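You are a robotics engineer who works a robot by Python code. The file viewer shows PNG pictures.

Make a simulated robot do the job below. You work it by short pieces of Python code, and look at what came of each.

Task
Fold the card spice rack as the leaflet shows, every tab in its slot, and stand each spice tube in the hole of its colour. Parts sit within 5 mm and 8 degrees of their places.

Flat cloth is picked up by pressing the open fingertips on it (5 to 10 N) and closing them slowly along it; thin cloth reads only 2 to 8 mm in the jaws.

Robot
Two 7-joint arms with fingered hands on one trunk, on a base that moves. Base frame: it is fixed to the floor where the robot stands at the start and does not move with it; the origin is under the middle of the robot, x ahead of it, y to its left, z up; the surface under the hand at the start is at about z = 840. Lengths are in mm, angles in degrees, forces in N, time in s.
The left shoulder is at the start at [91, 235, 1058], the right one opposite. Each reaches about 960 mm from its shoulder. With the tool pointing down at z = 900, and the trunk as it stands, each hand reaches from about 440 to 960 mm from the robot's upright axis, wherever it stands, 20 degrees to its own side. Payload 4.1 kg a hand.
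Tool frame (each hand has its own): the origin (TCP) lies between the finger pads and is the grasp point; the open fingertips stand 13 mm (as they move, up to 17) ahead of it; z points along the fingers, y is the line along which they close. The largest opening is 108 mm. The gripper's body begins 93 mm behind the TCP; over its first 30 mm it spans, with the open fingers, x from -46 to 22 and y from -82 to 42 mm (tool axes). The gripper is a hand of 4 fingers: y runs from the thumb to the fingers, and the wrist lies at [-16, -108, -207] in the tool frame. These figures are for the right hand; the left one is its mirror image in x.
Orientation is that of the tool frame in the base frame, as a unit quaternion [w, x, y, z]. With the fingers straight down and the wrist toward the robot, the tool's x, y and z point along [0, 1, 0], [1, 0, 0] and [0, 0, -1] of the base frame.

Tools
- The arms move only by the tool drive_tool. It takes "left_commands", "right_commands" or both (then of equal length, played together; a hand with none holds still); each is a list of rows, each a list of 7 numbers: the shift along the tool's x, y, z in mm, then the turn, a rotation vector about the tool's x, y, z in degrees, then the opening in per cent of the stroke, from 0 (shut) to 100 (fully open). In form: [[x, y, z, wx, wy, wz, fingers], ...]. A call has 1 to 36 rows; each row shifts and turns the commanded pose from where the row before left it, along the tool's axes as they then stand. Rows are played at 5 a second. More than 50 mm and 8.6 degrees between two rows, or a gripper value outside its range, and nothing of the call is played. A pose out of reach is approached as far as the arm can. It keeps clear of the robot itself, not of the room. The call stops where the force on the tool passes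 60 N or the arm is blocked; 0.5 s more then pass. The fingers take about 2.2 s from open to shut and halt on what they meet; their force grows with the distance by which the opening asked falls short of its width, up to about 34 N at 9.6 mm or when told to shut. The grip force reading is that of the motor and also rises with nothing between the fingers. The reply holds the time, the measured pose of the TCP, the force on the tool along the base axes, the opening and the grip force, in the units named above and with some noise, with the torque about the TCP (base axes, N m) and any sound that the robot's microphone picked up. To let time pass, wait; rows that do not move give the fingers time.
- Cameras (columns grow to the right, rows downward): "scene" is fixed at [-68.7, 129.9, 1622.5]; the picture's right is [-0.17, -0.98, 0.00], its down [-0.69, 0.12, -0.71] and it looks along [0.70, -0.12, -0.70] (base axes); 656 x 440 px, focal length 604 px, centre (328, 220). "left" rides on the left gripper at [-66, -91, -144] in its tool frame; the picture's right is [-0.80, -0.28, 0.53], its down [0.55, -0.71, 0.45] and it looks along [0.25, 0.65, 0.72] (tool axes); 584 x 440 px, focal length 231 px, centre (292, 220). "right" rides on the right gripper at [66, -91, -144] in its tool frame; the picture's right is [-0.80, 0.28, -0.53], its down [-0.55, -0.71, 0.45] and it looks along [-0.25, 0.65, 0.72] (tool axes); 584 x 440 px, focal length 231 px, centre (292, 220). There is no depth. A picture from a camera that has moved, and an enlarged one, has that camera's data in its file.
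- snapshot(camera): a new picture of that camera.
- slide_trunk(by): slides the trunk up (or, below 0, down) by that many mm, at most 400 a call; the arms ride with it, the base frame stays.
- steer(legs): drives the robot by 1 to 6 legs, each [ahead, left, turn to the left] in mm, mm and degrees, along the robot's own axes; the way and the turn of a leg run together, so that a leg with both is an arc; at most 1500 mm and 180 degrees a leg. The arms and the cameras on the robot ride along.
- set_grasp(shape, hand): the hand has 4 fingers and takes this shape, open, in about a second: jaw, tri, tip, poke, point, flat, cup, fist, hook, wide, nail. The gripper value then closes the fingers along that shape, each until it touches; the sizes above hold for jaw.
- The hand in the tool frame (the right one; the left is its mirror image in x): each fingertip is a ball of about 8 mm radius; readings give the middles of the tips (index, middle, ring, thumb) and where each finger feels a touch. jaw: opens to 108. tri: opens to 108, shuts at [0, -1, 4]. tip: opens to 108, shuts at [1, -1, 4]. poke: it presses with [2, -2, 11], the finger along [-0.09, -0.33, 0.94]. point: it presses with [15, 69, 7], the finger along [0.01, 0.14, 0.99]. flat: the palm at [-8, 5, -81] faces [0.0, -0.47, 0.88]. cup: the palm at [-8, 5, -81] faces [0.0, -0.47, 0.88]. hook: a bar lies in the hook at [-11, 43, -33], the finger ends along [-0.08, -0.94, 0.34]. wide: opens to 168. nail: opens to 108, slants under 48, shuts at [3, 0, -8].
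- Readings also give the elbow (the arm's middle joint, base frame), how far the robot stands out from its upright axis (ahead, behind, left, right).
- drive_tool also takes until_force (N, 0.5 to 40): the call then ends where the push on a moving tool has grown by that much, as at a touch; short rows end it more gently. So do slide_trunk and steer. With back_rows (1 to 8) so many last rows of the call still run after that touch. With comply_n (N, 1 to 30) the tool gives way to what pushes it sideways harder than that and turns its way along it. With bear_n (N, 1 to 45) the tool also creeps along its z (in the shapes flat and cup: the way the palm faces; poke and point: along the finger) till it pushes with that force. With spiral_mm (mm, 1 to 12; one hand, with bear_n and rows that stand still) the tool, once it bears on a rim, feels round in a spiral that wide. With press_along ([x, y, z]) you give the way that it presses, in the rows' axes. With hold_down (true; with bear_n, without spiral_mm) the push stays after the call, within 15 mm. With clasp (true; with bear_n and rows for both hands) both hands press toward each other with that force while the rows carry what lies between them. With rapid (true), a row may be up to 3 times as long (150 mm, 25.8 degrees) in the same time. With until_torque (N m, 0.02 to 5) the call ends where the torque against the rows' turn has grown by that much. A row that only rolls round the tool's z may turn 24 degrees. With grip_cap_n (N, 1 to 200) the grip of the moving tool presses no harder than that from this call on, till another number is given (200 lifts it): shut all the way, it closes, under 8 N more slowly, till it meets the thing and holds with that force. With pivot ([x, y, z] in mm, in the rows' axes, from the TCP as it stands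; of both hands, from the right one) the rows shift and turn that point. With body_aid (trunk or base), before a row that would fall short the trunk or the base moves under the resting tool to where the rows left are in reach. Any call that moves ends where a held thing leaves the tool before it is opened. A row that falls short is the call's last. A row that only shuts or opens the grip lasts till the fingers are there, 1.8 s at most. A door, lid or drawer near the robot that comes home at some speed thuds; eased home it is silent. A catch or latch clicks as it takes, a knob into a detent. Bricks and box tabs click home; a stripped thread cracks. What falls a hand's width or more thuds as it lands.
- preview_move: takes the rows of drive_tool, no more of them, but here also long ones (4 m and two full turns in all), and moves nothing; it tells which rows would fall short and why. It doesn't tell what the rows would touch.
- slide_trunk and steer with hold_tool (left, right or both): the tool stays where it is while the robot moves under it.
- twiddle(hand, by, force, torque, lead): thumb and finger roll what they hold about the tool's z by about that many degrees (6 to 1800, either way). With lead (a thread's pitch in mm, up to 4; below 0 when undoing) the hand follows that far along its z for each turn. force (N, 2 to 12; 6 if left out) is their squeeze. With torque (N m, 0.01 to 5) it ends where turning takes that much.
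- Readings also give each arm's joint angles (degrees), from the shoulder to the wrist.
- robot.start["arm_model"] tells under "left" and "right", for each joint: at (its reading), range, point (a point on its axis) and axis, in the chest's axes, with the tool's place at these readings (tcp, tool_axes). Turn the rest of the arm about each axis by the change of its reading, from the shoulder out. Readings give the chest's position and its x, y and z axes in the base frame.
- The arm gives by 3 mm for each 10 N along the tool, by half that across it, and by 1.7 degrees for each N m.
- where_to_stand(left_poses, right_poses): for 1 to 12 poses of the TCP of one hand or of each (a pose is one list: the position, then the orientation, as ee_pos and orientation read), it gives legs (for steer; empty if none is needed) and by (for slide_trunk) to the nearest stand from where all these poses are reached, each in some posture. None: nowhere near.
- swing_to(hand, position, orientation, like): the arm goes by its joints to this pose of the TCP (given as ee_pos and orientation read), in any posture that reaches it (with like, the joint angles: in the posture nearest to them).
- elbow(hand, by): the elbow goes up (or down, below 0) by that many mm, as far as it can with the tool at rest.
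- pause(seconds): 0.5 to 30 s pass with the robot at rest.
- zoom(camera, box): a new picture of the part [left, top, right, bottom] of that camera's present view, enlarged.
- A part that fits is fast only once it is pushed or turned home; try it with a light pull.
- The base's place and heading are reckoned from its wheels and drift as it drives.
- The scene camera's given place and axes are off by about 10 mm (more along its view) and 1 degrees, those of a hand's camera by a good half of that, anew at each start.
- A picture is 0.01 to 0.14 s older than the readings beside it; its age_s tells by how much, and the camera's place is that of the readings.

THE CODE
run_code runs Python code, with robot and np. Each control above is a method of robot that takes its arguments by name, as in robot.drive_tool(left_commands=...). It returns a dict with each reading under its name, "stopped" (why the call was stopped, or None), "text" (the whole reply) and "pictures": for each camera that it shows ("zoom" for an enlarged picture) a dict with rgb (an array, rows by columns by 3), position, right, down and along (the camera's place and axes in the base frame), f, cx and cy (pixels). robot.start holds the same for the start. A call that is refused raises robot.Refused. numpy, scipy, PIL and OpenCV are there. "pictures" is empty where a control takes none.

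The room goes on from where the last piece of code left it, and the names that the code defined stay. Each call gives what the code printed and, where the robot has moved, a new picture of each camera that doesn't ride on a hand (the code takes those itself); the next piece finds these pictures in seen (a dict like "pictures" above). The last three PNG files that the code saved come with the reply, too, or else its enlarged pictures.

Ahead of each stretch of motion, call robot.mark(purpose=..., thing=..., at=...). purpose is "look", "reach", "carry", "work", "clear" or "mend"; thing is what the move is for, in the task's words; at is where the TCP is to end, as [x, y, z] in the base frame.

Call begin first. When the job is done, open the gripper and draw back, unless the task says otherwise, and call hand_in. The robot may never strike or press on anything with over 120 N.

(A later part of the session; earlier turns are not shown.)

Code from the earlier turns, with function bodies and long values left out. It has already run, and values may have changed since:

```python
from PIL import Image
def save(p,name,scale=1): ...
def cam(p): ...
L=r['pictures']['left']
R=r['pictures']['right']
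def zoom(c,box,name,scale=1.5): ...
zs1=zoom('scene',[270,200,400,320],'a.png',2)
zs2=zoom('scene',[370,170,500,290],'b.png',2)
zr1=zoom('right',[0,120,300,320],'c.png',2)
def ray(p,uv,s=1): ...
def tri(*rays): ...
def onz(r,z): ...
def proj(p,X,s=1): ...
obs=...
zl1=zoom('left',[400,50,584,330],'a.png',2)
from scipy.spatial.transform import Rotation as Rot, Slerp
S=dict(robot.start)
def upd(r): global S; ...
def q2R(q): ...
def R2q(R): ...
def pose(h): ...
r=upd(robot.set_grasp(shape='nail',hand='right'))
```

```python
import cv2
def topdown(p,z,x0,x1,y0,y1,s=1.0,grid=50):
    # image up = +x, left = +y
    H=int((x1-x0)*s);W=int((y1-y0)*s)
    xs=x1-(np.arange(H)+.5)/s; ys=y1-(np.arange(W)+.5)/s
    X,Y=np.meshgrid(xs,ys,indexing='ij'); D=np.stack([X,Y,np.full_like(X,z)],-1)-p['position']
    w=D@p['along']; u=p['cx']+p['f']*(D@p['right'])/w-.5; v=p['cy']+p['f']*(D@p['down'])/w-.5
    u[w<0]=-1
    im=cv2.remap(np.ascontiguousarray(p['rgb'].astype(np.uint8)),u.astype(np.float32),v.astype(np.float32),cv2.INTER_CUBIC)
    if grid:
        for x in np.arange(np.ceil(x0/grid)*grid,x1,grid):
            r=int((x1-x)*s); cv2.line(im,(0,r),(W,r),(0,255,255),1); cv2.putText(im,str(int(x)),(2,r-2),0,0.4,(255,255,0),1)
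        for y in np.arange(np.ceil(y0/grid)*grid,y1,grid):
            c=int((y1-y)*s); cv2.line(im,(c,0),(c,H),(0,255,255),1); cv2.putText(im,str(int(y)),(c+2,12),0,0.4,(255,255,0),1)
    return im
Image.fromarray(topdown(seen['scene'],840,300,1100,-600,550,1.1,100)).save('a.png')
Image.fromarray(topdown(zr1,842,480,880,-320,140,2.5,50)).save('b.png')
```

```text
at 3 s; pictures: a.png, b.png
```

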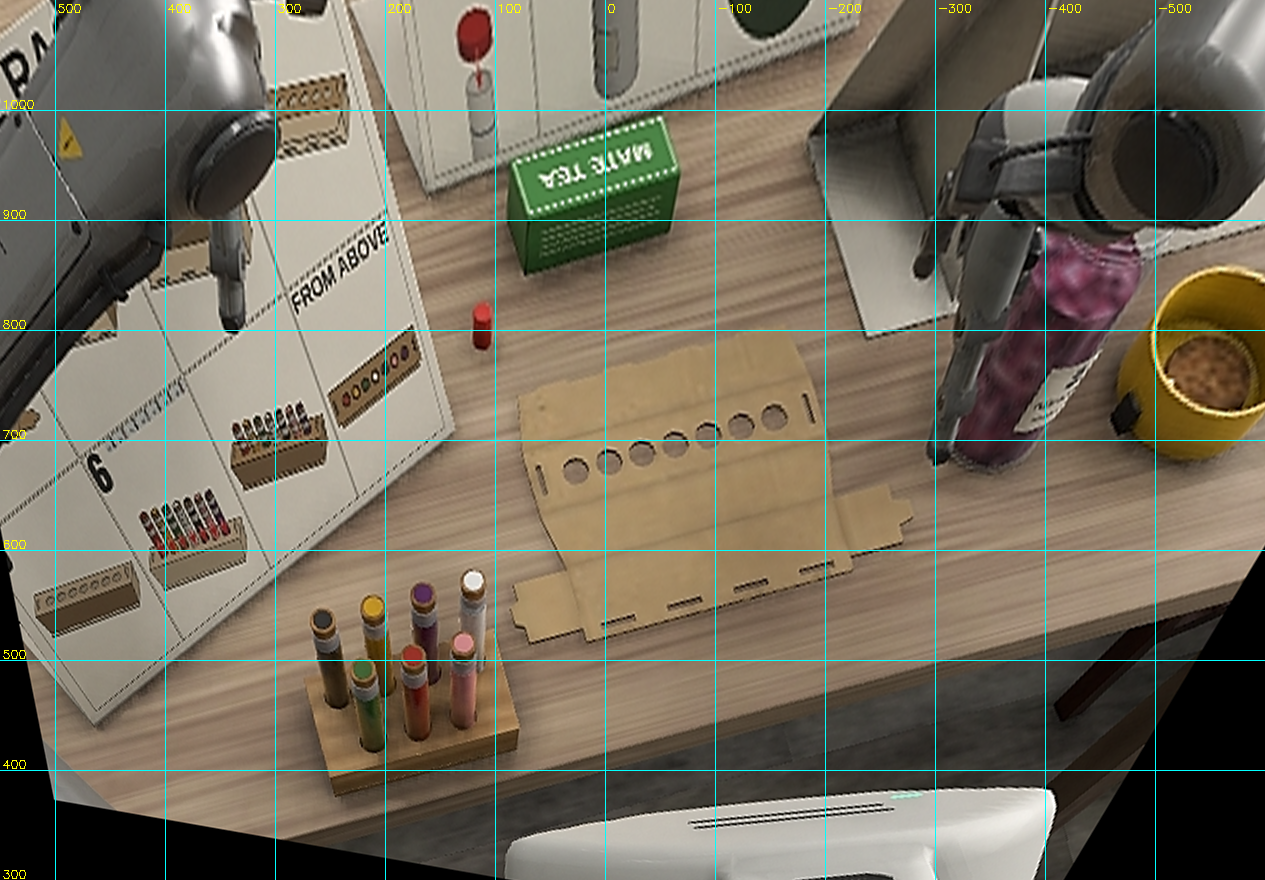

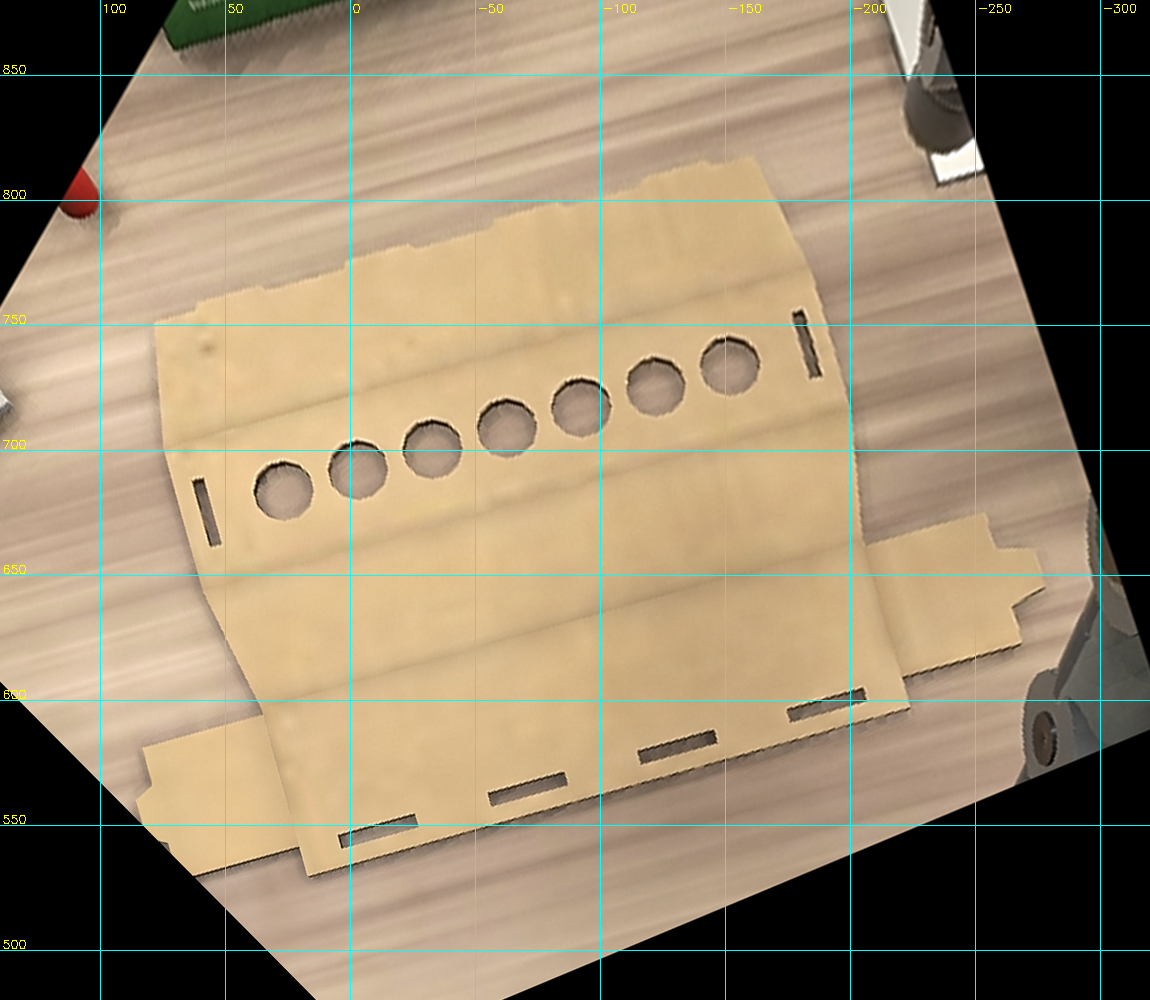

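```python
zj=zoom('scene',[470,125,580,220],'a.png',2)
zt=zoom('scene',[165,275,315,410],'b.png',2)
zlt=zoom('left',[430,320,584,440],'c.png',2)
```

```text
at 6 s; pictures: a.png, b.png, c.png
```

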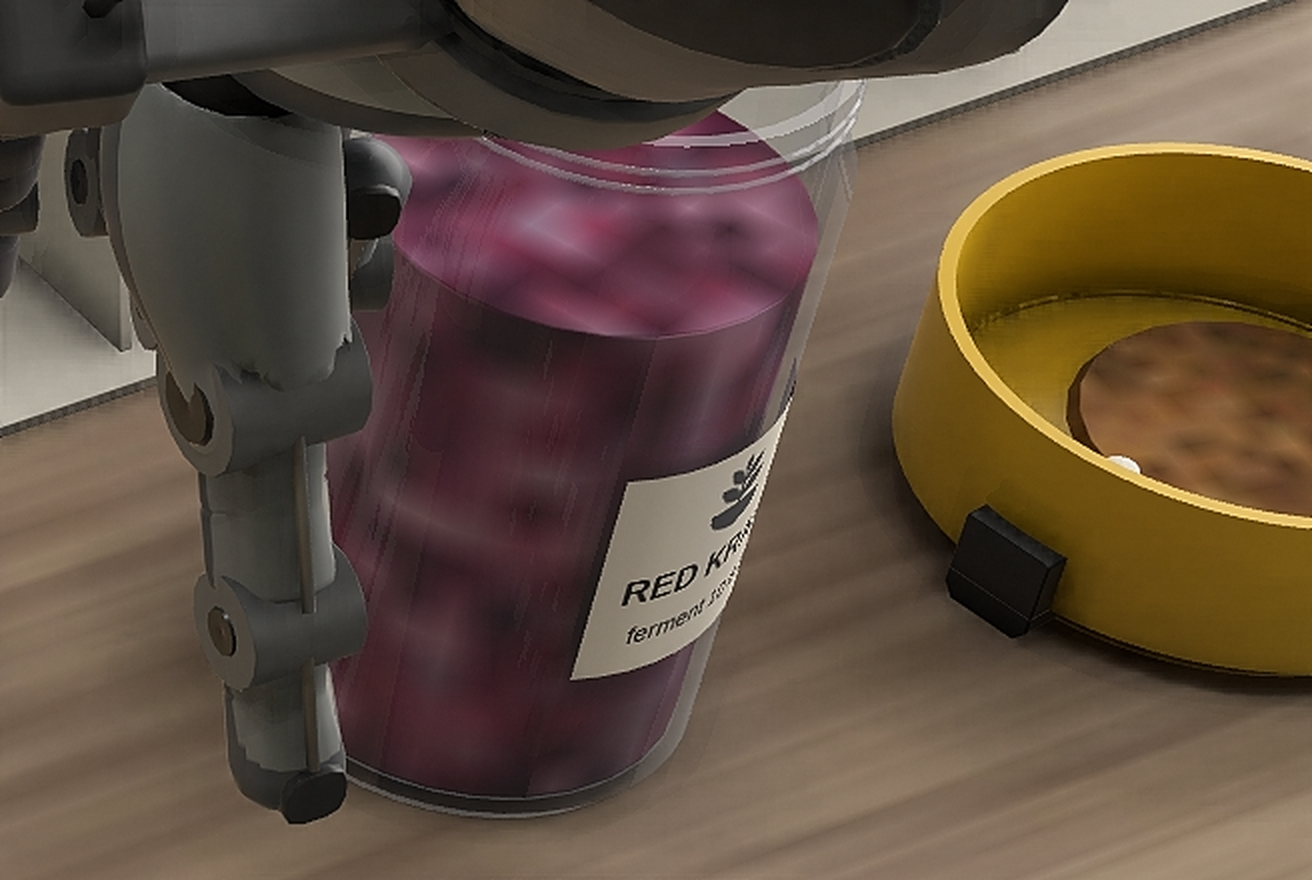

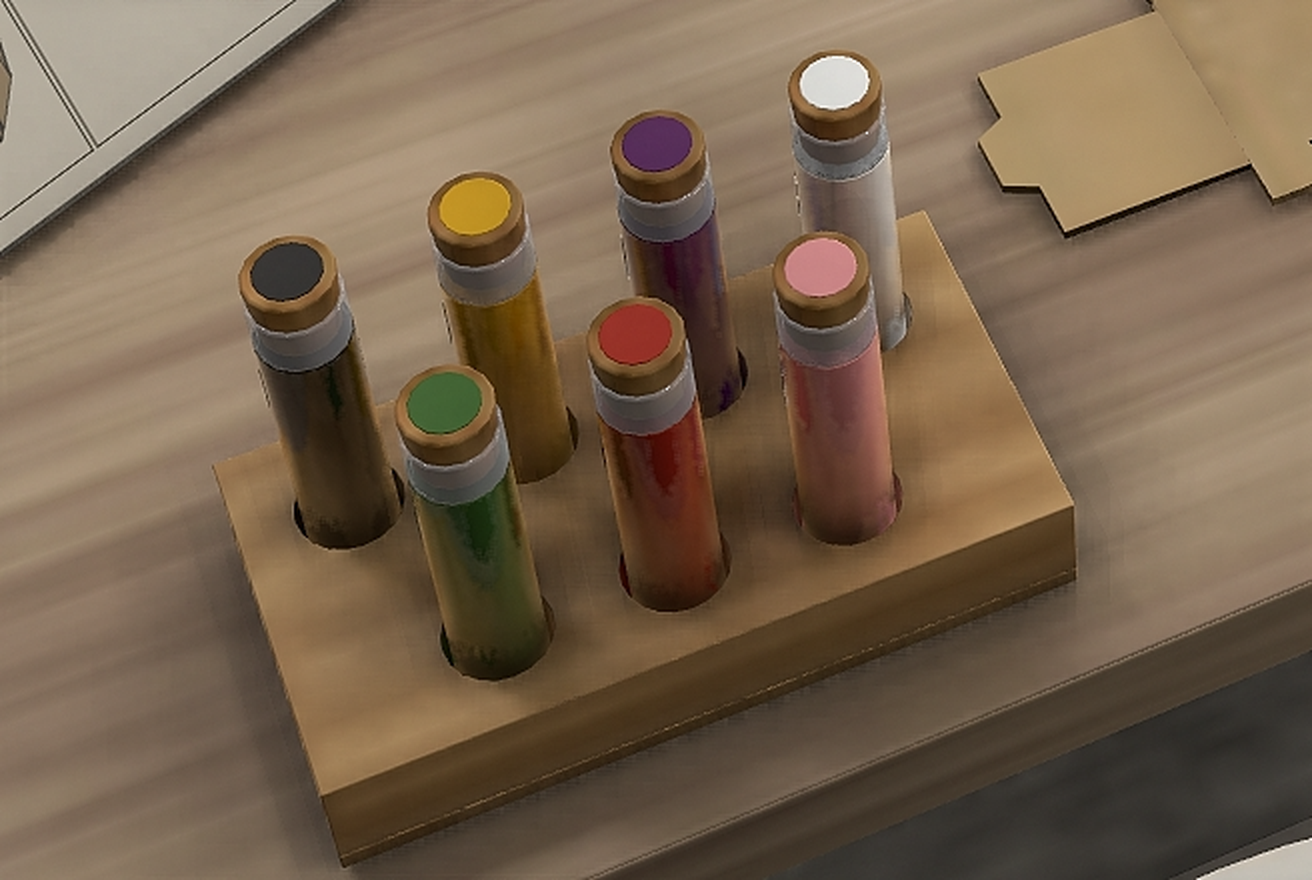

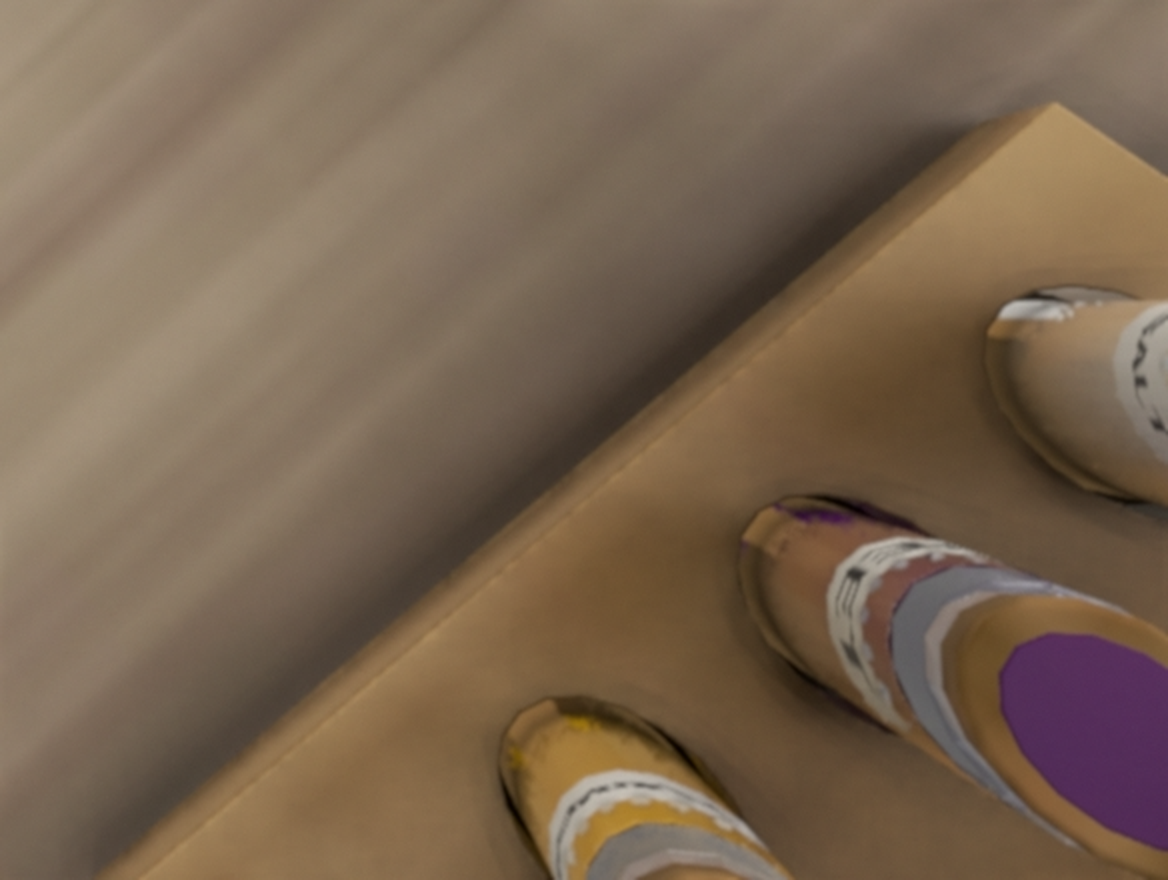

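```python
def circfit(P):
    P=np.array(P)[:,:2];A=np.c_[2*P,np.ones(len(P))];s=np.linalg.lstsq(A,(P**2).sum(1),rcond=None)[0];return s[:2],np.sqrt(s[2]+s[:2]@s[:2])
# blank frame as seen by scene cam
Os=(onz(ray(zs1,(520,556),2),842)+onz(ray(zs2,(714,442),2),842))/2
bs=onz(ray(zs1,(520,556),2),842)-onz(ray(zs2,(714,442),2),842); bs/=np.linalg.norm(bs); as_=np.cross(bs,[0,0,1])
tob=lambda X:np.array([(X-Os)@as_,(X-Os)@bs,X[2]-840])
c,rr=circfit([onz(ray(zj,uv,2),840) for uv in [(345,775),(420,805),(510,818),(600,802),(655,768),(683,730)]]);print('jar',c,rr,tob(np.r_[c,840]))
for z in (950,970,990):
    c,rr=circfit([onz(ray(zj,uv,2),z) for uv in [(395,250),(470,305),(630,338),(750,315),(818,240),(790,160)]]);print('fill',z,c,rr)
b=onz(ray(zt,(1075,577),2),840); t=ray(zt,(1073,505),2); 
for z in (860,865,870): print(z,onz(t,z),b)
tops={'black':(287,271),'yellow':(475,206),'purple':(657,144),'white':(834,83),'green':(445,402),'red':(635,334),'pink':(820,267)}
holes={'black':(348,506),'green':(497,634),'red':(675,567),'pink':(848,502)}
for k in holes:
    h=onz(ray(zt,holes[k],2),865); o,d=ray(zt,tops[k],2); s=(h[0]-o[0])/d[0]; print(k,h,o+d*s)
for k in tops: print(k,tob(onz(ray(zt,tops[k],2),948)))
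x,e=tri(ray(zt,tops['purple'],2),ray(zlt,(1125,745),2));print(x,e)
for k,(z,a,b) in obs.items(): print(k,tob(onz(ray(z,a,2),842))[:2],end='; ')
```

```text
jar [ 715.7 -350.4] 45.016390782383226 [  27.2 -282.2    0. ]
fill 950 [ 730.7 -357.3] 44.35210659328422
fill 970 [ 706.9 -342.8] 43.03308483586923
fill 990 [ 683.2 -328.4] 41.71406307844117
860 [425.2  79.2 860. ] [419.1  80.2 840. ]
865 [421.9  79.6 865. ] [419.1  80.2 840. ]
870 [418.7  79.9 870. ] [419.1  80.2 840. ]
black [449.7 239.5 865. ] [449.7 238.4 952.5]
green [411.2 208.  865. ] [411.2 207.1 952.6]
red [421.3 168.5 865. ] [421.3 168.1 952.5]
pink [431.4 129.1 865. ] [431.4 129.  952.7]
black [-70.2 355.8 108. ]
yellow [-70.7 315.  108. ]
purple [-71.5 274.4 108. ]
white [-72.  233.8 108. ]
green [-115.9  335.6  108. ]
red [-116.5  295.   108. ]
pink [-116.9  254.3  108. ]
[479.2 159.6 941.2] [np.float64(1.0547750023588476), np.float64(1.0547750023588807)]
FL [-68.3 124.5]; BL [ -0.  125.5]; Lhn [-57.  125.2]; Lof [ -2.  175.7]; Ltbf [-16.7 175.8]; Lttf [-22.  183.8]; BTl [ 52.2 135.4]; TFl [112.3 135.7]; FEl [162.1 126.1]; FR [ -69.9 -125.7]; BR [  -0.  -125.5]; Rhn [ -57.8 -126.2]; Ron [ -57.9 -175.5]; Rof [  -3.2 -175.6]; Rtbn [ -42.2 -176.5]; Rttn [ -38.5 -190.3]; Rttf [ -22.6 -191.3]; Rtbf [ -18.  -175.7]; BTr [  52.1 -135.2]; TFr [ 111.2 -133.9]; FEr [ 160.6 -123.6];
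at 6 s; pictures: none, as the robot has not moved
```

```python
Z=np.array([0,0,1.])
def Rdown(psi):
    c,s=np.cos(np.radians(psi)),np.sin(np.radians(psi))
    return np.array([[-s,c,0],[c,s,0],[0,0,-1.]]).T
def rv(axis,deg): return Rot.from_rotvec(np.radians(deg)*np.array(axis,float)/np.linalg.norm(axis)).as_matrix()
def ease(t): return t*t*(3-2*t)
def rows_from(p,R,seq):
    out=[]
    for p1,R1,g in seq:
        d=R.T@(np.array(p1)-p); w=np.degrees(Rot.from_matrix(R.T@R1).as_rotvec())
        out.append([*map(float,d),*map(float,w),float(g)]); p,R=np.array(p1,float),R1
    return out
def bez(P,t):
    P=[np.array(q,float) for q in P]
    while len(P)>1: P=[(1-t)*a+t*b for a,b in zip(P[:-1],P[1:])]
    return P[0]
def slerp(R0,R1,t): return R0@Rot.from_rotvec(t*Rot.from_matrix(R0.T@R1).as_rotvec()).as_matrix()
def path(p0,R0,via,p1,R1,g,n,e=0.6):
    seq=[]
    for i in range(1,n+1):
        t=i/n; t=e*ease(t)+(1-e)*t
        seq.append((bez([p0,*via,p1],t),slerp(R0,R1,t),g(i/n) if callable(g) else g))
    return seq
def goto_rows(h,p1,R1,g,n,via=(),e=0.6):
    p,R=pose(h); return rows_from(p,R,path(p,R,via,p1,R1,g,n,e))
def brief(r,hs=('left','right')):
    print('t',r.get('time_s'),'stopped:',r['stopped'])
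    for h in hs:
        print(' ',h,r[h+'_ee_pos'],r[h+'_orientation'],'F',r[h+'_ft_force'],'T',r[h+'_wrist_torque'],'w',r[h+'_width'],'g',r[h+'_grip_force'],'tips',r[h+'_fingertips'],'J',r[h+'_joint angles'])
    known=set(robot.start.keys())
    for k,v in r.items():
        if k not in known: print('  >',k,v)
    last=r['text'].strip().split('\n')
    for l in last:
        if not any(l.startswith(k) for k in r.keys()): print('  >>',l)
def drive(quiet=False,**kw):
    r=upd(robot.drive_tool(**kw))
    if not quiet: brief(r,[h for h in('left','right') if h+'_commands' in kw])
    return r
class Frame:
    def __init__(s,O,psi): s.O=np.array(O,float); s.psi=psi; c,n=np.cos(np.radians(psi)),np.sin(np.radians(psi)); s.a=np.array([c,n,0]); s.b=np.array([-n,c,0])
    def w(s,a,b,z): return s.O+a*s.a+b*s.b+z*Z
    def l(s,X): d=np.array(X,float)-s.O; return np.array([d@s.a,d@s.b,d[2]])
B=Frame([629.6,-85.4,840],15.7)
pR=B.w(-30,-178,50); RR=rv(B.a,-10)@Rdown(15.7)
print('right z axis',RR[:,2])
pL=B.w(-34,80,55); RL=Rdown(-15)
p,_=pose('right'); rr_=goto_rows('right',pR,RR,36,12,via=[[pR[0]-20,pR[1]+35,1010]])
ll_=goto_rows('left',pL,RL,36,12,via=[[pL[0]+10,pL[1]+20,1050]])
print(robot.preview_move(left_commands=ll_,right_commands=rr_)['text'])
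```

```text
right z axis [ 0.  -0.2 -1. ]
every row is in reach
left fingertips at the last pose, as now bent (base frame): [[630.0, -42.0, 892.0], [636.0, -24.0, 892.0], [641.0, -7.0, 896.0], [517.0, 5.0, 894.0]]
right fingertips at the last pose, as now bent (base frame): [[706.0, -250.0, 888.0], [644.0, -269.0, 943.0], [644.0, -284.0, 955.0], [591.0, -290.0, 890.0]]
at 9 s; pictures: scene
```

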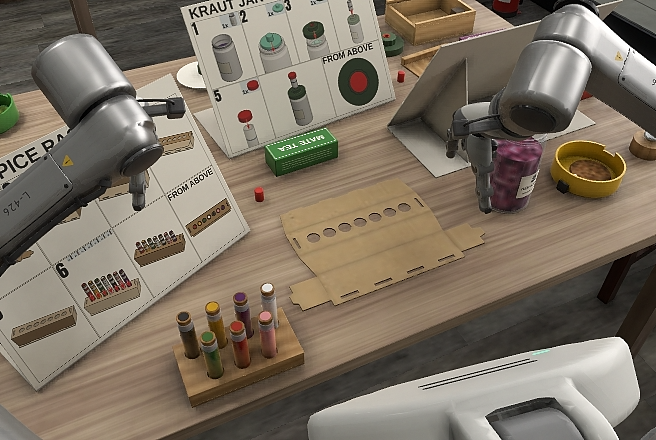

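```python
VIEWS=[]  # (cam name, picture, ee pos, ee R)
def snap(c,name=None,scale=2):
    r=upd(robot.snapshot(camera=c)); p=r['pictures'][c]
    if name: save(p,name,scale)
    VIEWS.append((c,p)); return p
robot.mark(purpose='reach',thing='card blank: floor panel and right end flap',at=list(pR))
upd(robot.set_grasp(shape='nail',hand='left'))
r=drive(left_commands=goto_rows('left',pL,RL,36,12,via=[[pL[0]+10,pL[1]+20,1050]]),right_commands=goto_rows('right',pR,RR,36,12,via=[[pR[0]-20,pR[1]+35,1010]]))
L1=snap('left','l.png'); R1=snap('right','r.png')
zr2=zoom('right',[200,170,400,340],'c.png',2)
```

```text
t 13.6 stopped: None
  left [571.9, -15.8, 895.3] [0.002, 0.793, 0.609, 0.002] F [-0.1, -0.2, 0.2] T [-0.01, 0.0, 0.0] w 38.2 g 0.1 tips [[-1.1, 27.0, -7.8], [9.5, -4.6, -49.9], [27.5, -7.0, -59.7], [1.4, -27.4, -8.7]] J [77.1, 38.3, -64.4, 126.5, 51.0, -93.9, 83.4]
  right [649.2, -266.2, 891.3] [0.068, 0.601, 0.795, -0.053] F [-0.2, 0.3, 0.4] T [-0.01, 0.01, 0.01] w 38.2 g 0.1 tips [[1.1, 27.3, -7.6], [-9.9, -4.2, -51.5], [-26.7, -7.6, -59.7], [-1.4, -28.1, -9.6]] J [63.1, 67.6, -43.5, 102.7, -115.6, 77.3, -152.6]
  > left joints allow a turn about the tool's z of [240.0, -120.0]
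  > right joints allow a turn about the tool's z of [340.0, -10.0]
at 14 s; pictures: scene, l.png, r.png, c.png
```

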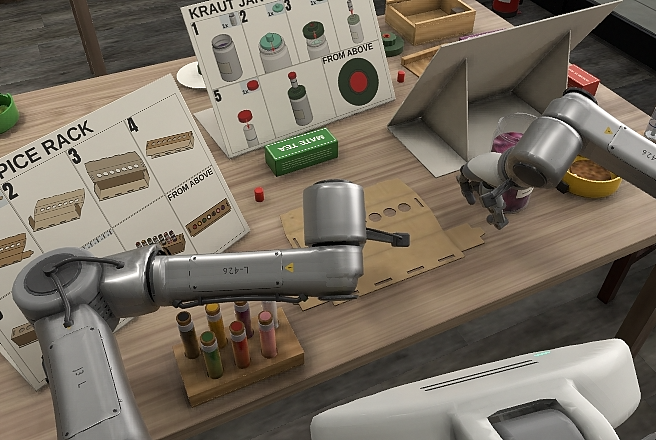

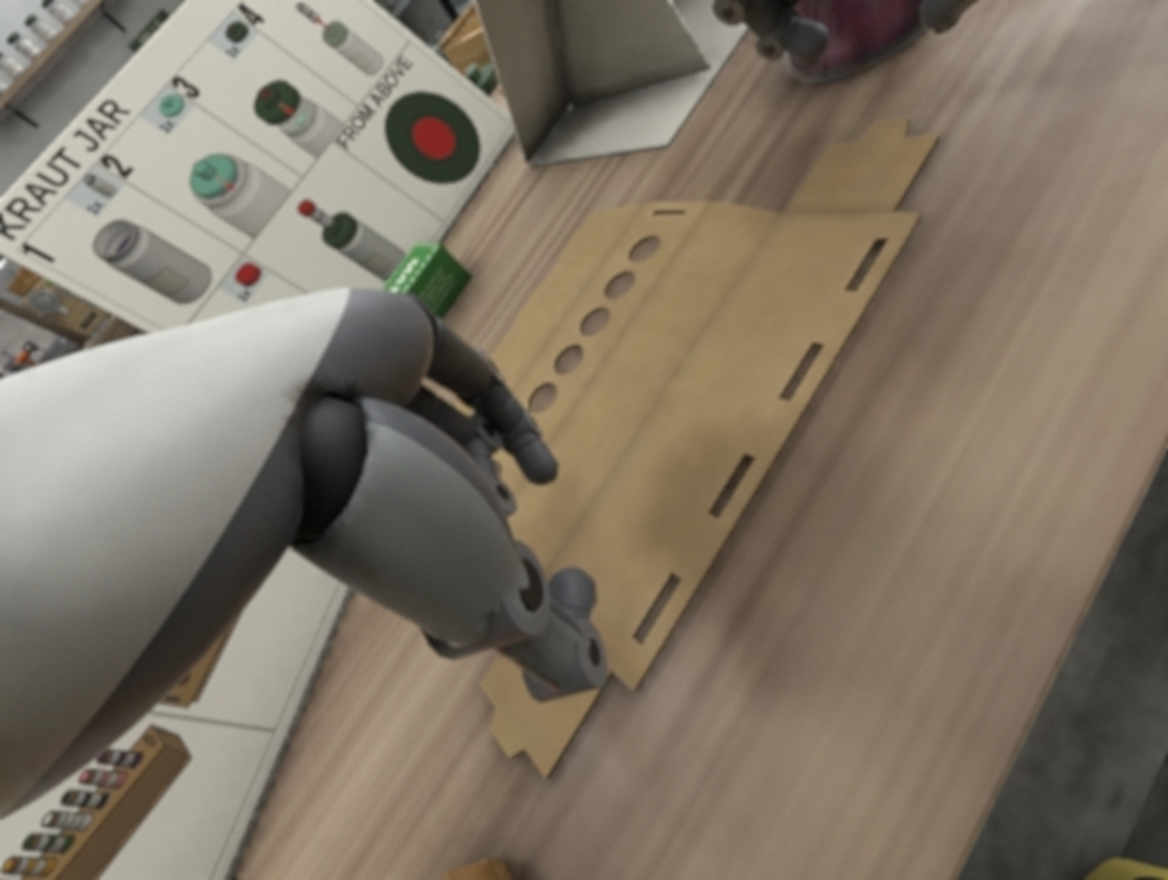

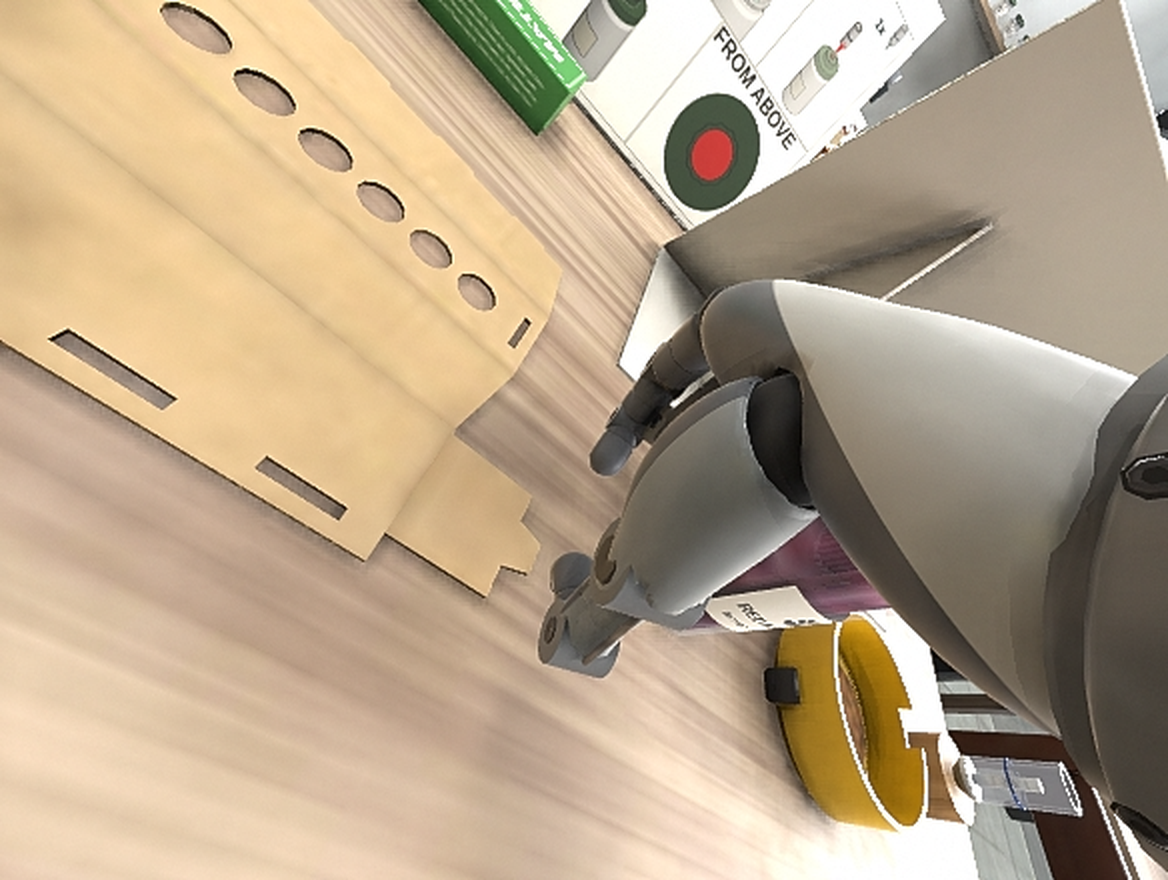

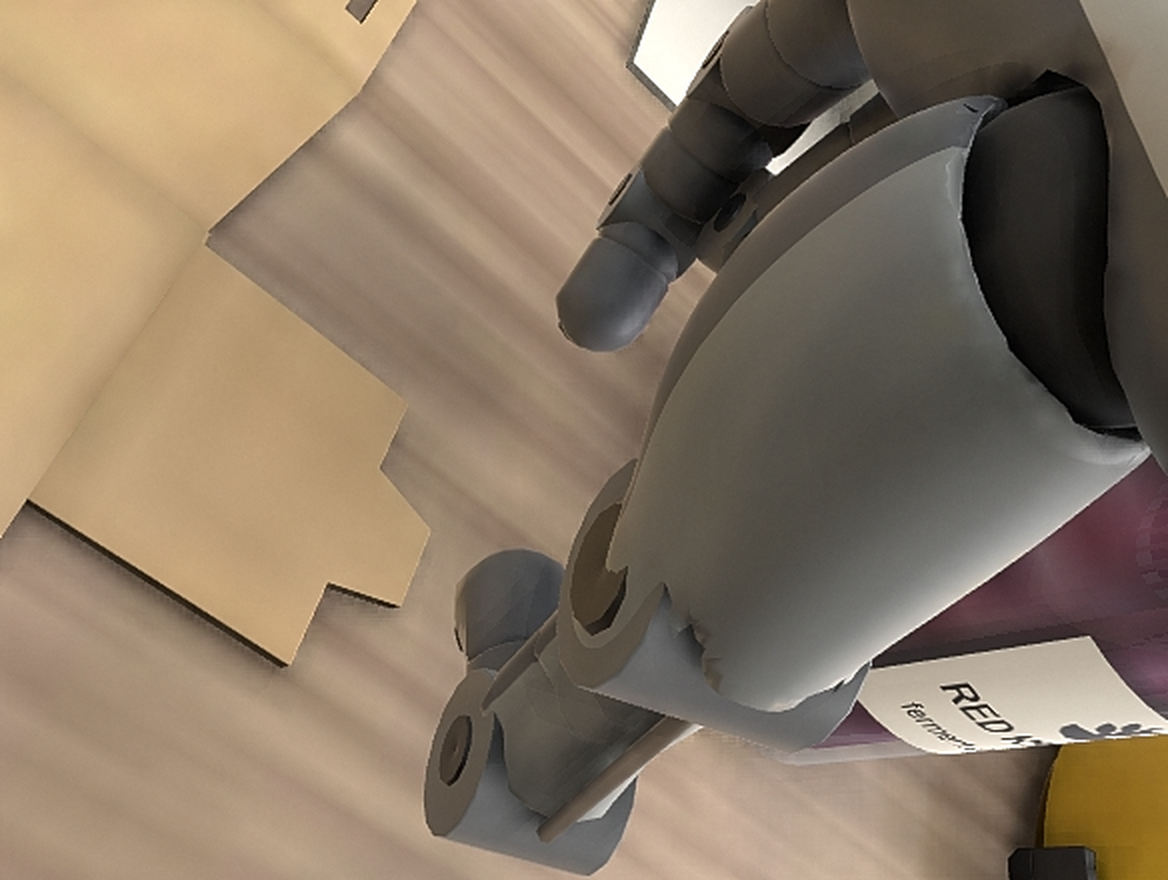

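```python
z=zoom('scene',[0,115,200,275],'a.png',2)
zl2=zoom('left',[340,0,500,120],'b.png',2)
zs3=zoom('scene',[440,155,550,255],'c.png',2)
```

```text
at 14 s; pictures: a.png, b.png, c.png
```

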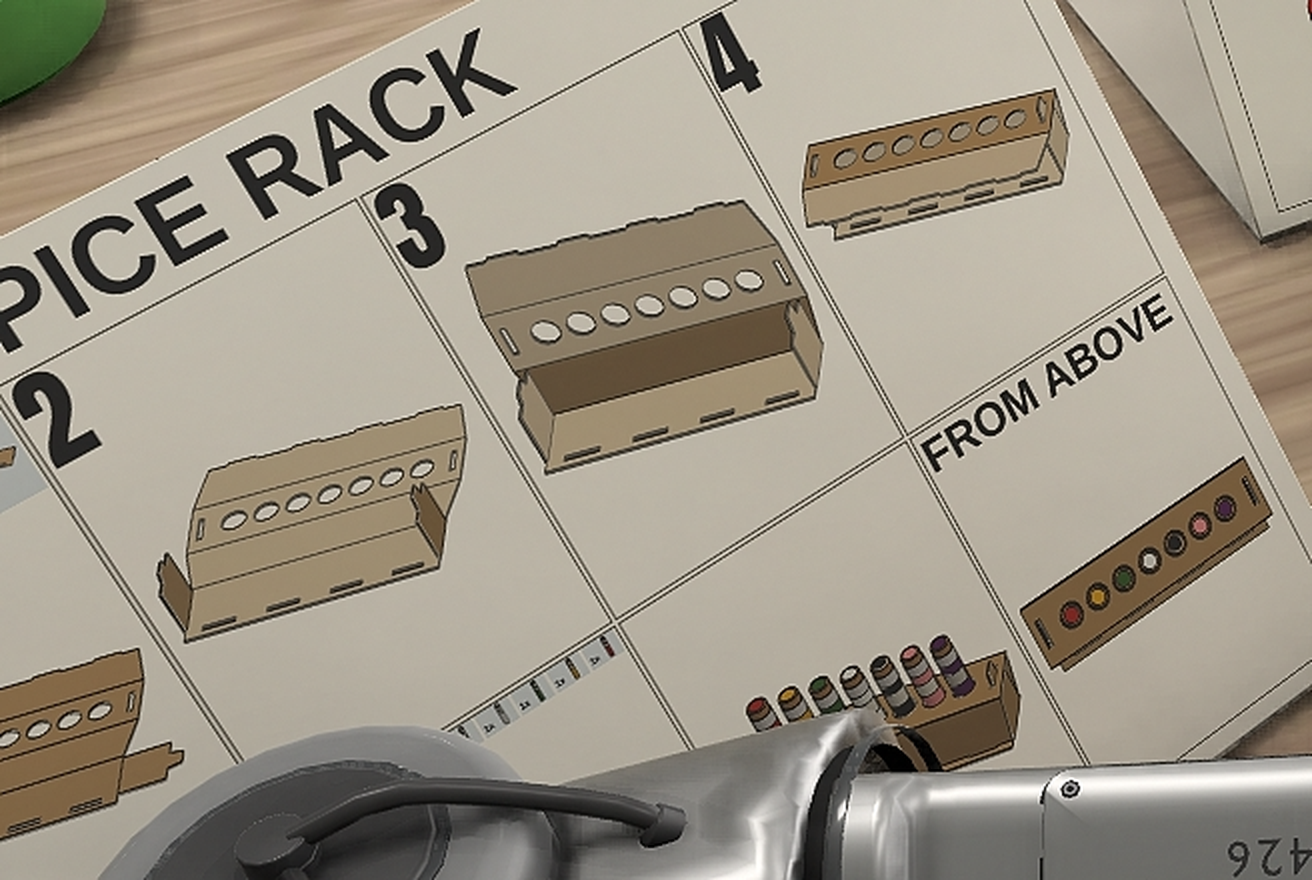

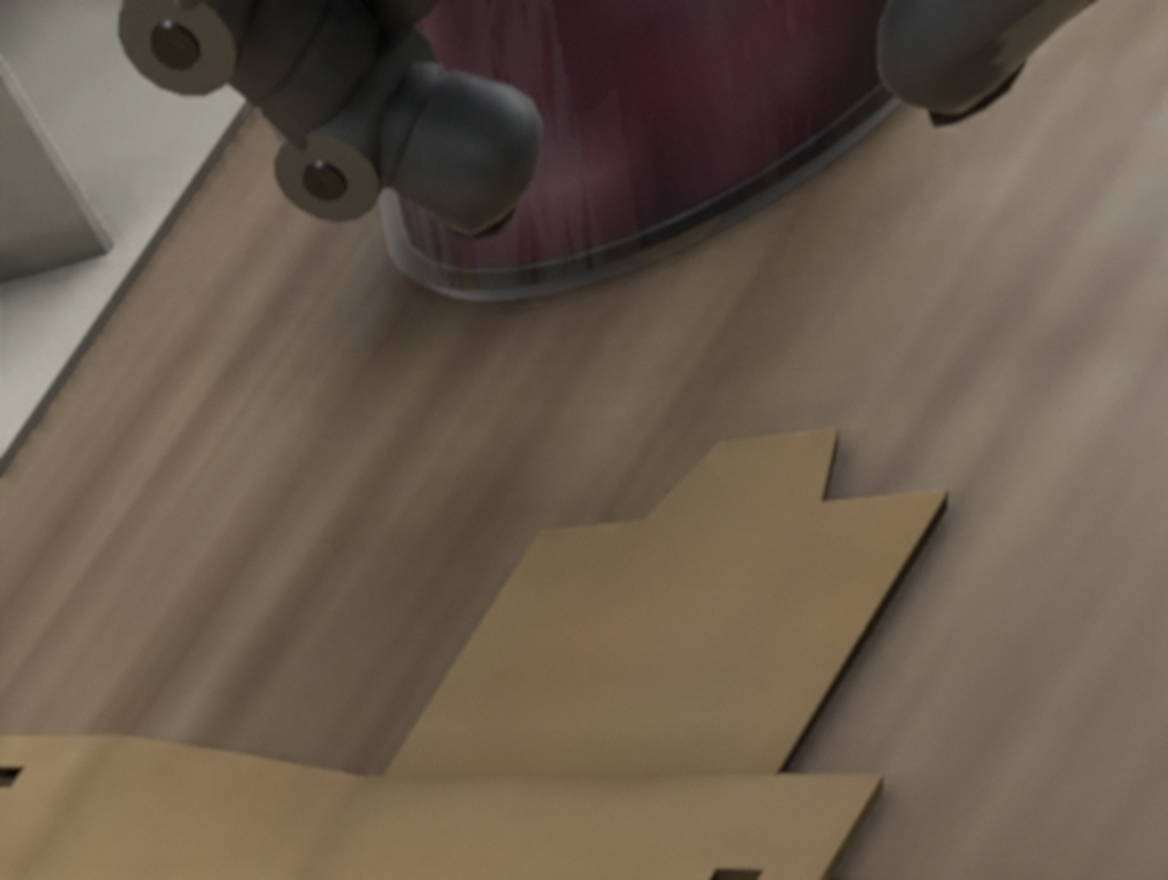

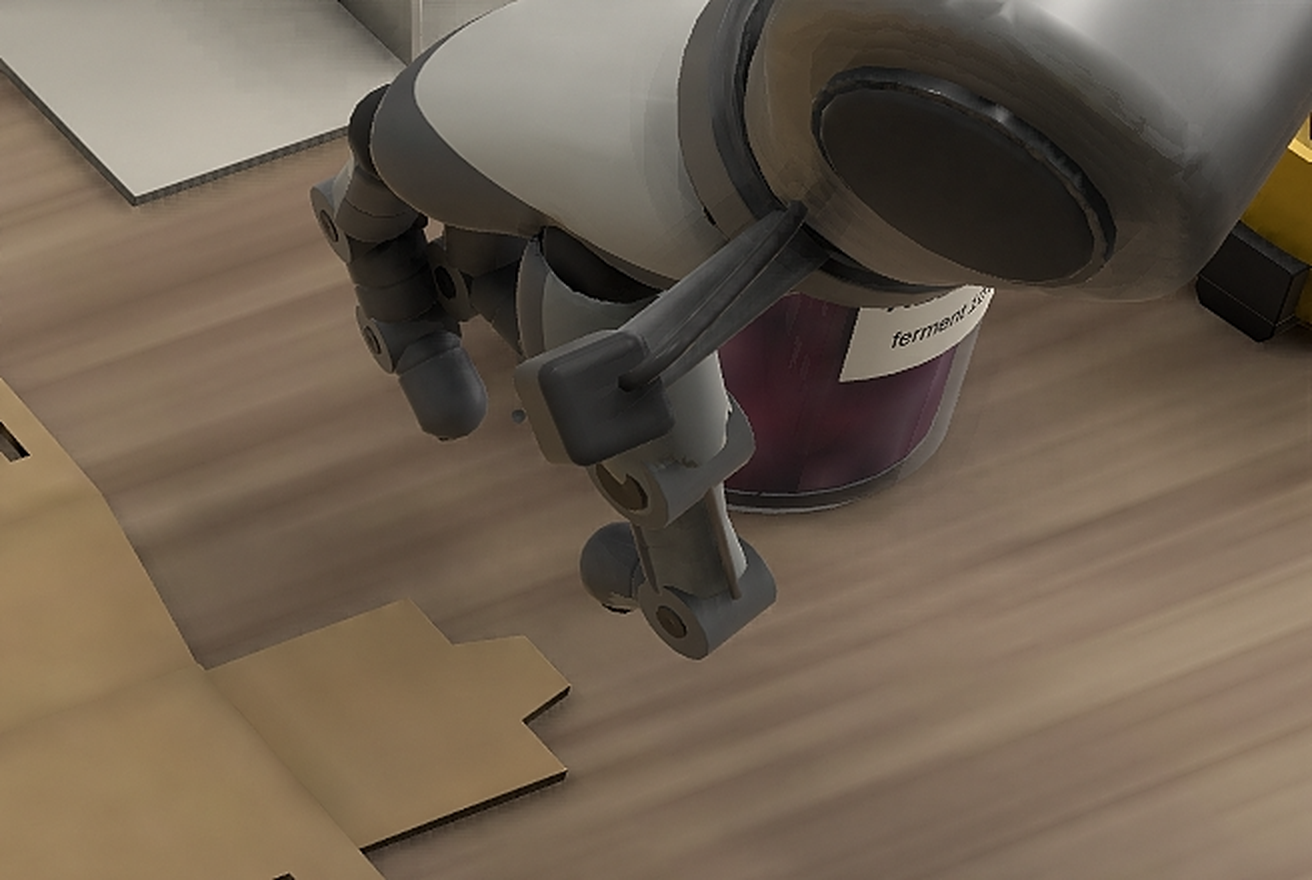

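```python
from scipy.optimize import least_squares
CAL={c:np.zeros(6) for c in('scene','left','right')}
def camR(p): return np.array([p['right'],p['down'],p['along']],float).T
def fix(p,c,d=None):
    d=CAL[c] if d is None else d
    R=camR(p); R2=R@Rot.from_rotvec(np.radians(d[3:])).as_matrix()
    q=dict(p); q['position']=np.array(p['position'],float)+R@d[:3]; q['right'],q['down'],q['along']=R2.T; return q
OBS=[] # cam, pic, name or xyz, uv(2x), sigma(px at 2x)
for k,(z,a,b) in obs.items():
    OBS.append(('scene',z,k,a,2.)); OBS.append(('right',zr1,k,b,1.5))
def add(c,p,d,s=2.):
    for k,uv in d.items(): OBS.append((c,p,k,uv,s))
add('scene',zs1,{'Lon':(419,811),'Ltbn':(390,760),'Lttn':(350,758)})
add('right',R1,{'FR':(365,559),'FEr':(562,273),'BTr':(513,376)},1.5)
add('right',zr2,{'Rhn':(28,501),'BR':(208,233),'Ron':(287,663),'Rof':(407,402),'Rtbn':(329,583),'Rttn':(399,605),'Rttf':(429,530),'Rtbf':(381,468),'BTr':(360,91)},2.5)
add('left',zl2,{'FR':(882,774),'Rhn':(778,773),'Ron':(945,491),'Rof':(540,531),'Rtbn':(823,501),'Rttn':(835,429),'Rttf':(720,442),'Rtbf':(645,518)},3)
add('left',L1,{'FL':(635,688),'Lon':(546,775),'Lof':(480,685),'Lhn':(611,673)},1.5)
add('left',zl1,{'FEl':(688,425),'Lof':(981,710),'Ltbf':(1027,739),'Lttf':(1026,763),'Lttn':(1082,798),'Ltbn':(1114,793),'BL':(1073,614)},2.)
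HOLE=[('H%d'%i) for i in range(7)]
add('scene',zs1,dict(zip(HOLE,[(499,277.5),(614.5,238.5),(728,201),(839.5,163.5),(949.5,126.5),(1057,90.5),(1163,55)])),1.)
add('right',zr1,dict(zip(HOLE,[(528,263),(612,294.5),(691,323.5),(764.5,351),(833,377),(898,401.5),(959,424.5)])),1.)
add('right',R1,dict(zip(HOLE[1:],[(196,27.5),(265,91.5),(326,150),(381,202),(431.5,249),(477,292)])),1.)
add('left',zl1,dict(zip(HOLE[:5],[(898,450),(950.5,400),(1004,349.5),(1057.5,298),(1112.5,246)])),1.)
add('left',L1,dict(zip(HOLE[2:],[(543,397),(569,359),(595,321.5),(620,285),(645,248.5)])),1.)
def tipsW(h):
    p,R=pose(h); return [p+R@np.array(t) for t in S[h+'_fingertips']]
tw=tipsW('right')
FIXED=[('scene',zs3,tw[0],(450,402),8),('scene',zs3,tw[3],(615,562),8),('left',zl2,tw[0],(478,150),10),('right',zr2,tw[0],(607,300),8),('right',zr2,tw[3],(513,603),8)]
def BA(zc=None):
    names=sorted({o[2] for o in OBS}); 
    X0=np.array([np.mean([onz(ray(o[1],o[3],2),842) for o in OBS if o[2]==n],0)[:2] for n in names])
    keys=sorted({(o[0],tuple(np.round(o[1]['position'],0))) for o in OBS+FIXED if o[0]!='scene'})
    def unpack(x):
        cal={c:x[6*i:6*i+6] for i,c in enumerate(('scene','left','right'))}
        return cal,x[18],x[19:19+6*len(keys)].reshape(-1,6),x[19+6*len(keys):].reshape(-1,2)
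    def res(x):
        cal,zz,nz,X=unpack(x); out=[]; cache={}
        for c,p,k,uv,s in OBS+FIXED:
            if id(p) not in cache:
                d=cal[c].copy()
                if c!='scene': d=d+nz[keys.index((c,tuple(np.round(p['position'],0))))]
                cache[id(p)]=fix(p,c,d)
            P=np.r_[X[names.index(k)],zz] if isinstance(k,str) else k
            out+=list((proj(cache[id(p)],P,2)-uv)/s)
        out+=list(cal['scene']/[8,8,12,.8,.8,.8])+list(cal['left']/[4,4,6,.5,.5,.5])+list(cal['right']/[4,4,6,.5,.5,.5])+list((nz/[.4,.4,.4,.07,.07,.07]).ravel())
        out.append((zz-842)/8 if zc is None else (zz-zc)/0.3)
        return np.array(out)
    x0=np.r_[np.zeros(18),842,np.zeros(6*len(keys)),X0.ravel()]
    s=least_squares(res,x0,loss='soft_l1',f_scale=1.5); cal,zz,nz,X=unpack(s.x)
    print('rms',np.sqrt(np.mean(s.fun**2)),'z',zz); 
    for c in cal: print(c,np.round(cal[c],2).tolist())
    print(np.round(s.fun[2*len(OBS):2*len(OBS)+2*len(FIXED)],1))
    return cal,zz,dict(zip(names,X))
CAL,zc,PT=BA()
def setB():
    global B
    b=PT['H0']-PT['H6']+PT['FL']-PT['FR']; psi=np.degrees(np.arctan2(-b[0],b[1])); O=(PT['BL']+PT['BR'])/2
    B=Frame([*O,zc-2],psi); print(B.O,B.psi)
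    print('; '.join('%s %s'%(k,B.l([*v,zc])[:2]) for k,v in PT.items()))
setB()
```

```text
rms 0.4909163939657396 z 843.3418658097919
scene [-2.5, -0.26, 11.37, 0.55, 0.1, -0.25]
left [3.48, 2.58, 3.49, -0.49, 0.49, -0.39]
right [1.27, 4.64, -3.67, 0.27, 0.29, 0.22]
[-0.3 -0.4  1.5 -0.3 -0.7  1.5 -0.4  0.5  1.6  1. ]
[628.7 -87.5 841.3] 15.551479494178682
BL [ -0.4 125.7]; BR [   0.4 -125.7]; BTl [ 52.2 135.4]; BTr [  52.9 -135.5]; FEl [162.2 125.5]; FEr [ 162.4 -125.2]; FL [-69.5 125.3]; FR [ -69.6 -125.2]; H0 [82.4 93.5]; H1 [82.3 62.6]; H2 [82.4 31.4]; H3 [82.5  0.3]; H4 [ 82.4 -30.8]; H5 [ 82.5 -61.9]; H6 [ 82.4 -93.1]; Lhn [-57.4 126.2]; Lof [ -2.5 175.7]; Lon [-56.7 175.6]; Ltbf [-17.3 175.9]; Ltbn [-41.7 176. ]; Lttf [-21.9 183.9]; Lttn [-37.5 183.6]; Rhn [ -57.4 -125.8]; Rof [  -2.2 -175.7]; Ron [ -57.  -175.5]; Rtbf [ -17.4 -176.3]; Rtbn [ -41.6 -176.3]; Rttf [ -21.7 -191. ]; Rttn [ -37.5 -190.7]; TFl [112.  135.3]; TFr [ 112.8 -134.7]
at 14 s; pictures: none, as the robot has not moved
```

```python
robot.mark(purpose='reach',thing='card blank: hold the floor panel, reach the right end flap',at=list(B.w(-29.6,-186,2)))
RR=rv(B.a,-10)@Rdown(B.psi)
r=drive(left_commands=goto_rows('left',B.w(-32,80,9),RL,25,5),right_commands=goto_rows('right',B.w(-29.6,-186,10),RR,34,5))
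r=drive(left_commands=[[0,0,0,0,0,0,25]]*4,bear_n=10,hold_down=True)
print(B.l(pose('left')[0]),B.l(pose('right')[0]))
zr3=zoom('right',[230,200,370,320],'a.png',2); zl3=zoom('left',[370,20,490,110],'b.png',2)
```

```text
t 15.1 stopped: None
  left [577.1, -21.5, 851.2] [-0.003, 0.793, 0.609, -0.001] F [0.1, -0.4, -1.1] T [-0.01, 0.0, 0.02] w 25.8 g 0.0 tips [[-1.3, 20.3, -7.2], [10.5, -4.0, -51.2], [26.9, -8.2, -59.9], [0.0, -21.0, -8.9]] J [73.7, 37.0, -68.4, 124.4, 45.8, -90.8, 83.2]
  right [647.7, -275.2, 850.8] [0.07, 0.6, 0.795, -0.051] F [-0.3, -0.5, 1.0] T [0.02, -0.01, 0.0] w 37.2 g 0.0 tips [[0.7, 26.2, -8.7], [-9.9, -4.2, -51.5], [-26.7, -7.6, -59.7], [-0.7, -26.4, -8.9]] J [58.9, 67.7, -44.8, 103.5, -118.9, 72.9, -151.8]
  > left joints allow a turn about the tool's z of [240.0, -90.0]
  > right joints allow a turn about the tool's z of [330.0, -10.0]
t 16.4 stopped: None
  left [577.8, -19.3, 842.9] [0.001, 0.793, 0.609, 0.0] F [0.7, 0.8, 6.1] T [-0.05, -0.07, 0.06] w 28.2 g 0.1 tips [[-1.6, 20.7, -9.3], [10.5, -4.0, -51.2], [26.9, -8.2, -59.9], [0.0, -21.0, -8.9]] J [72.7, 36.9, -69.1, 124.1, 44.1, -90.1, 83.3]
  > left_mean force [0.49, 0.35, 3.7]
  > left_still pressing with 10
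  > left_touch [[-5.4, 17.3, 0.2], None, None, [-5.2, -17.4, -0.9]]
  > right_mean force [0.03, -0.1, -0.03]
  > left joints allow a turn about the tool's z of [240.0, -90.0]
  > the left forearm leant on something, up to 18 N 
[-30.8  79.4   1.6] [ -32.9 -184.9    9.1]
at 16 s; pictures: scene, a.png, b.png
```

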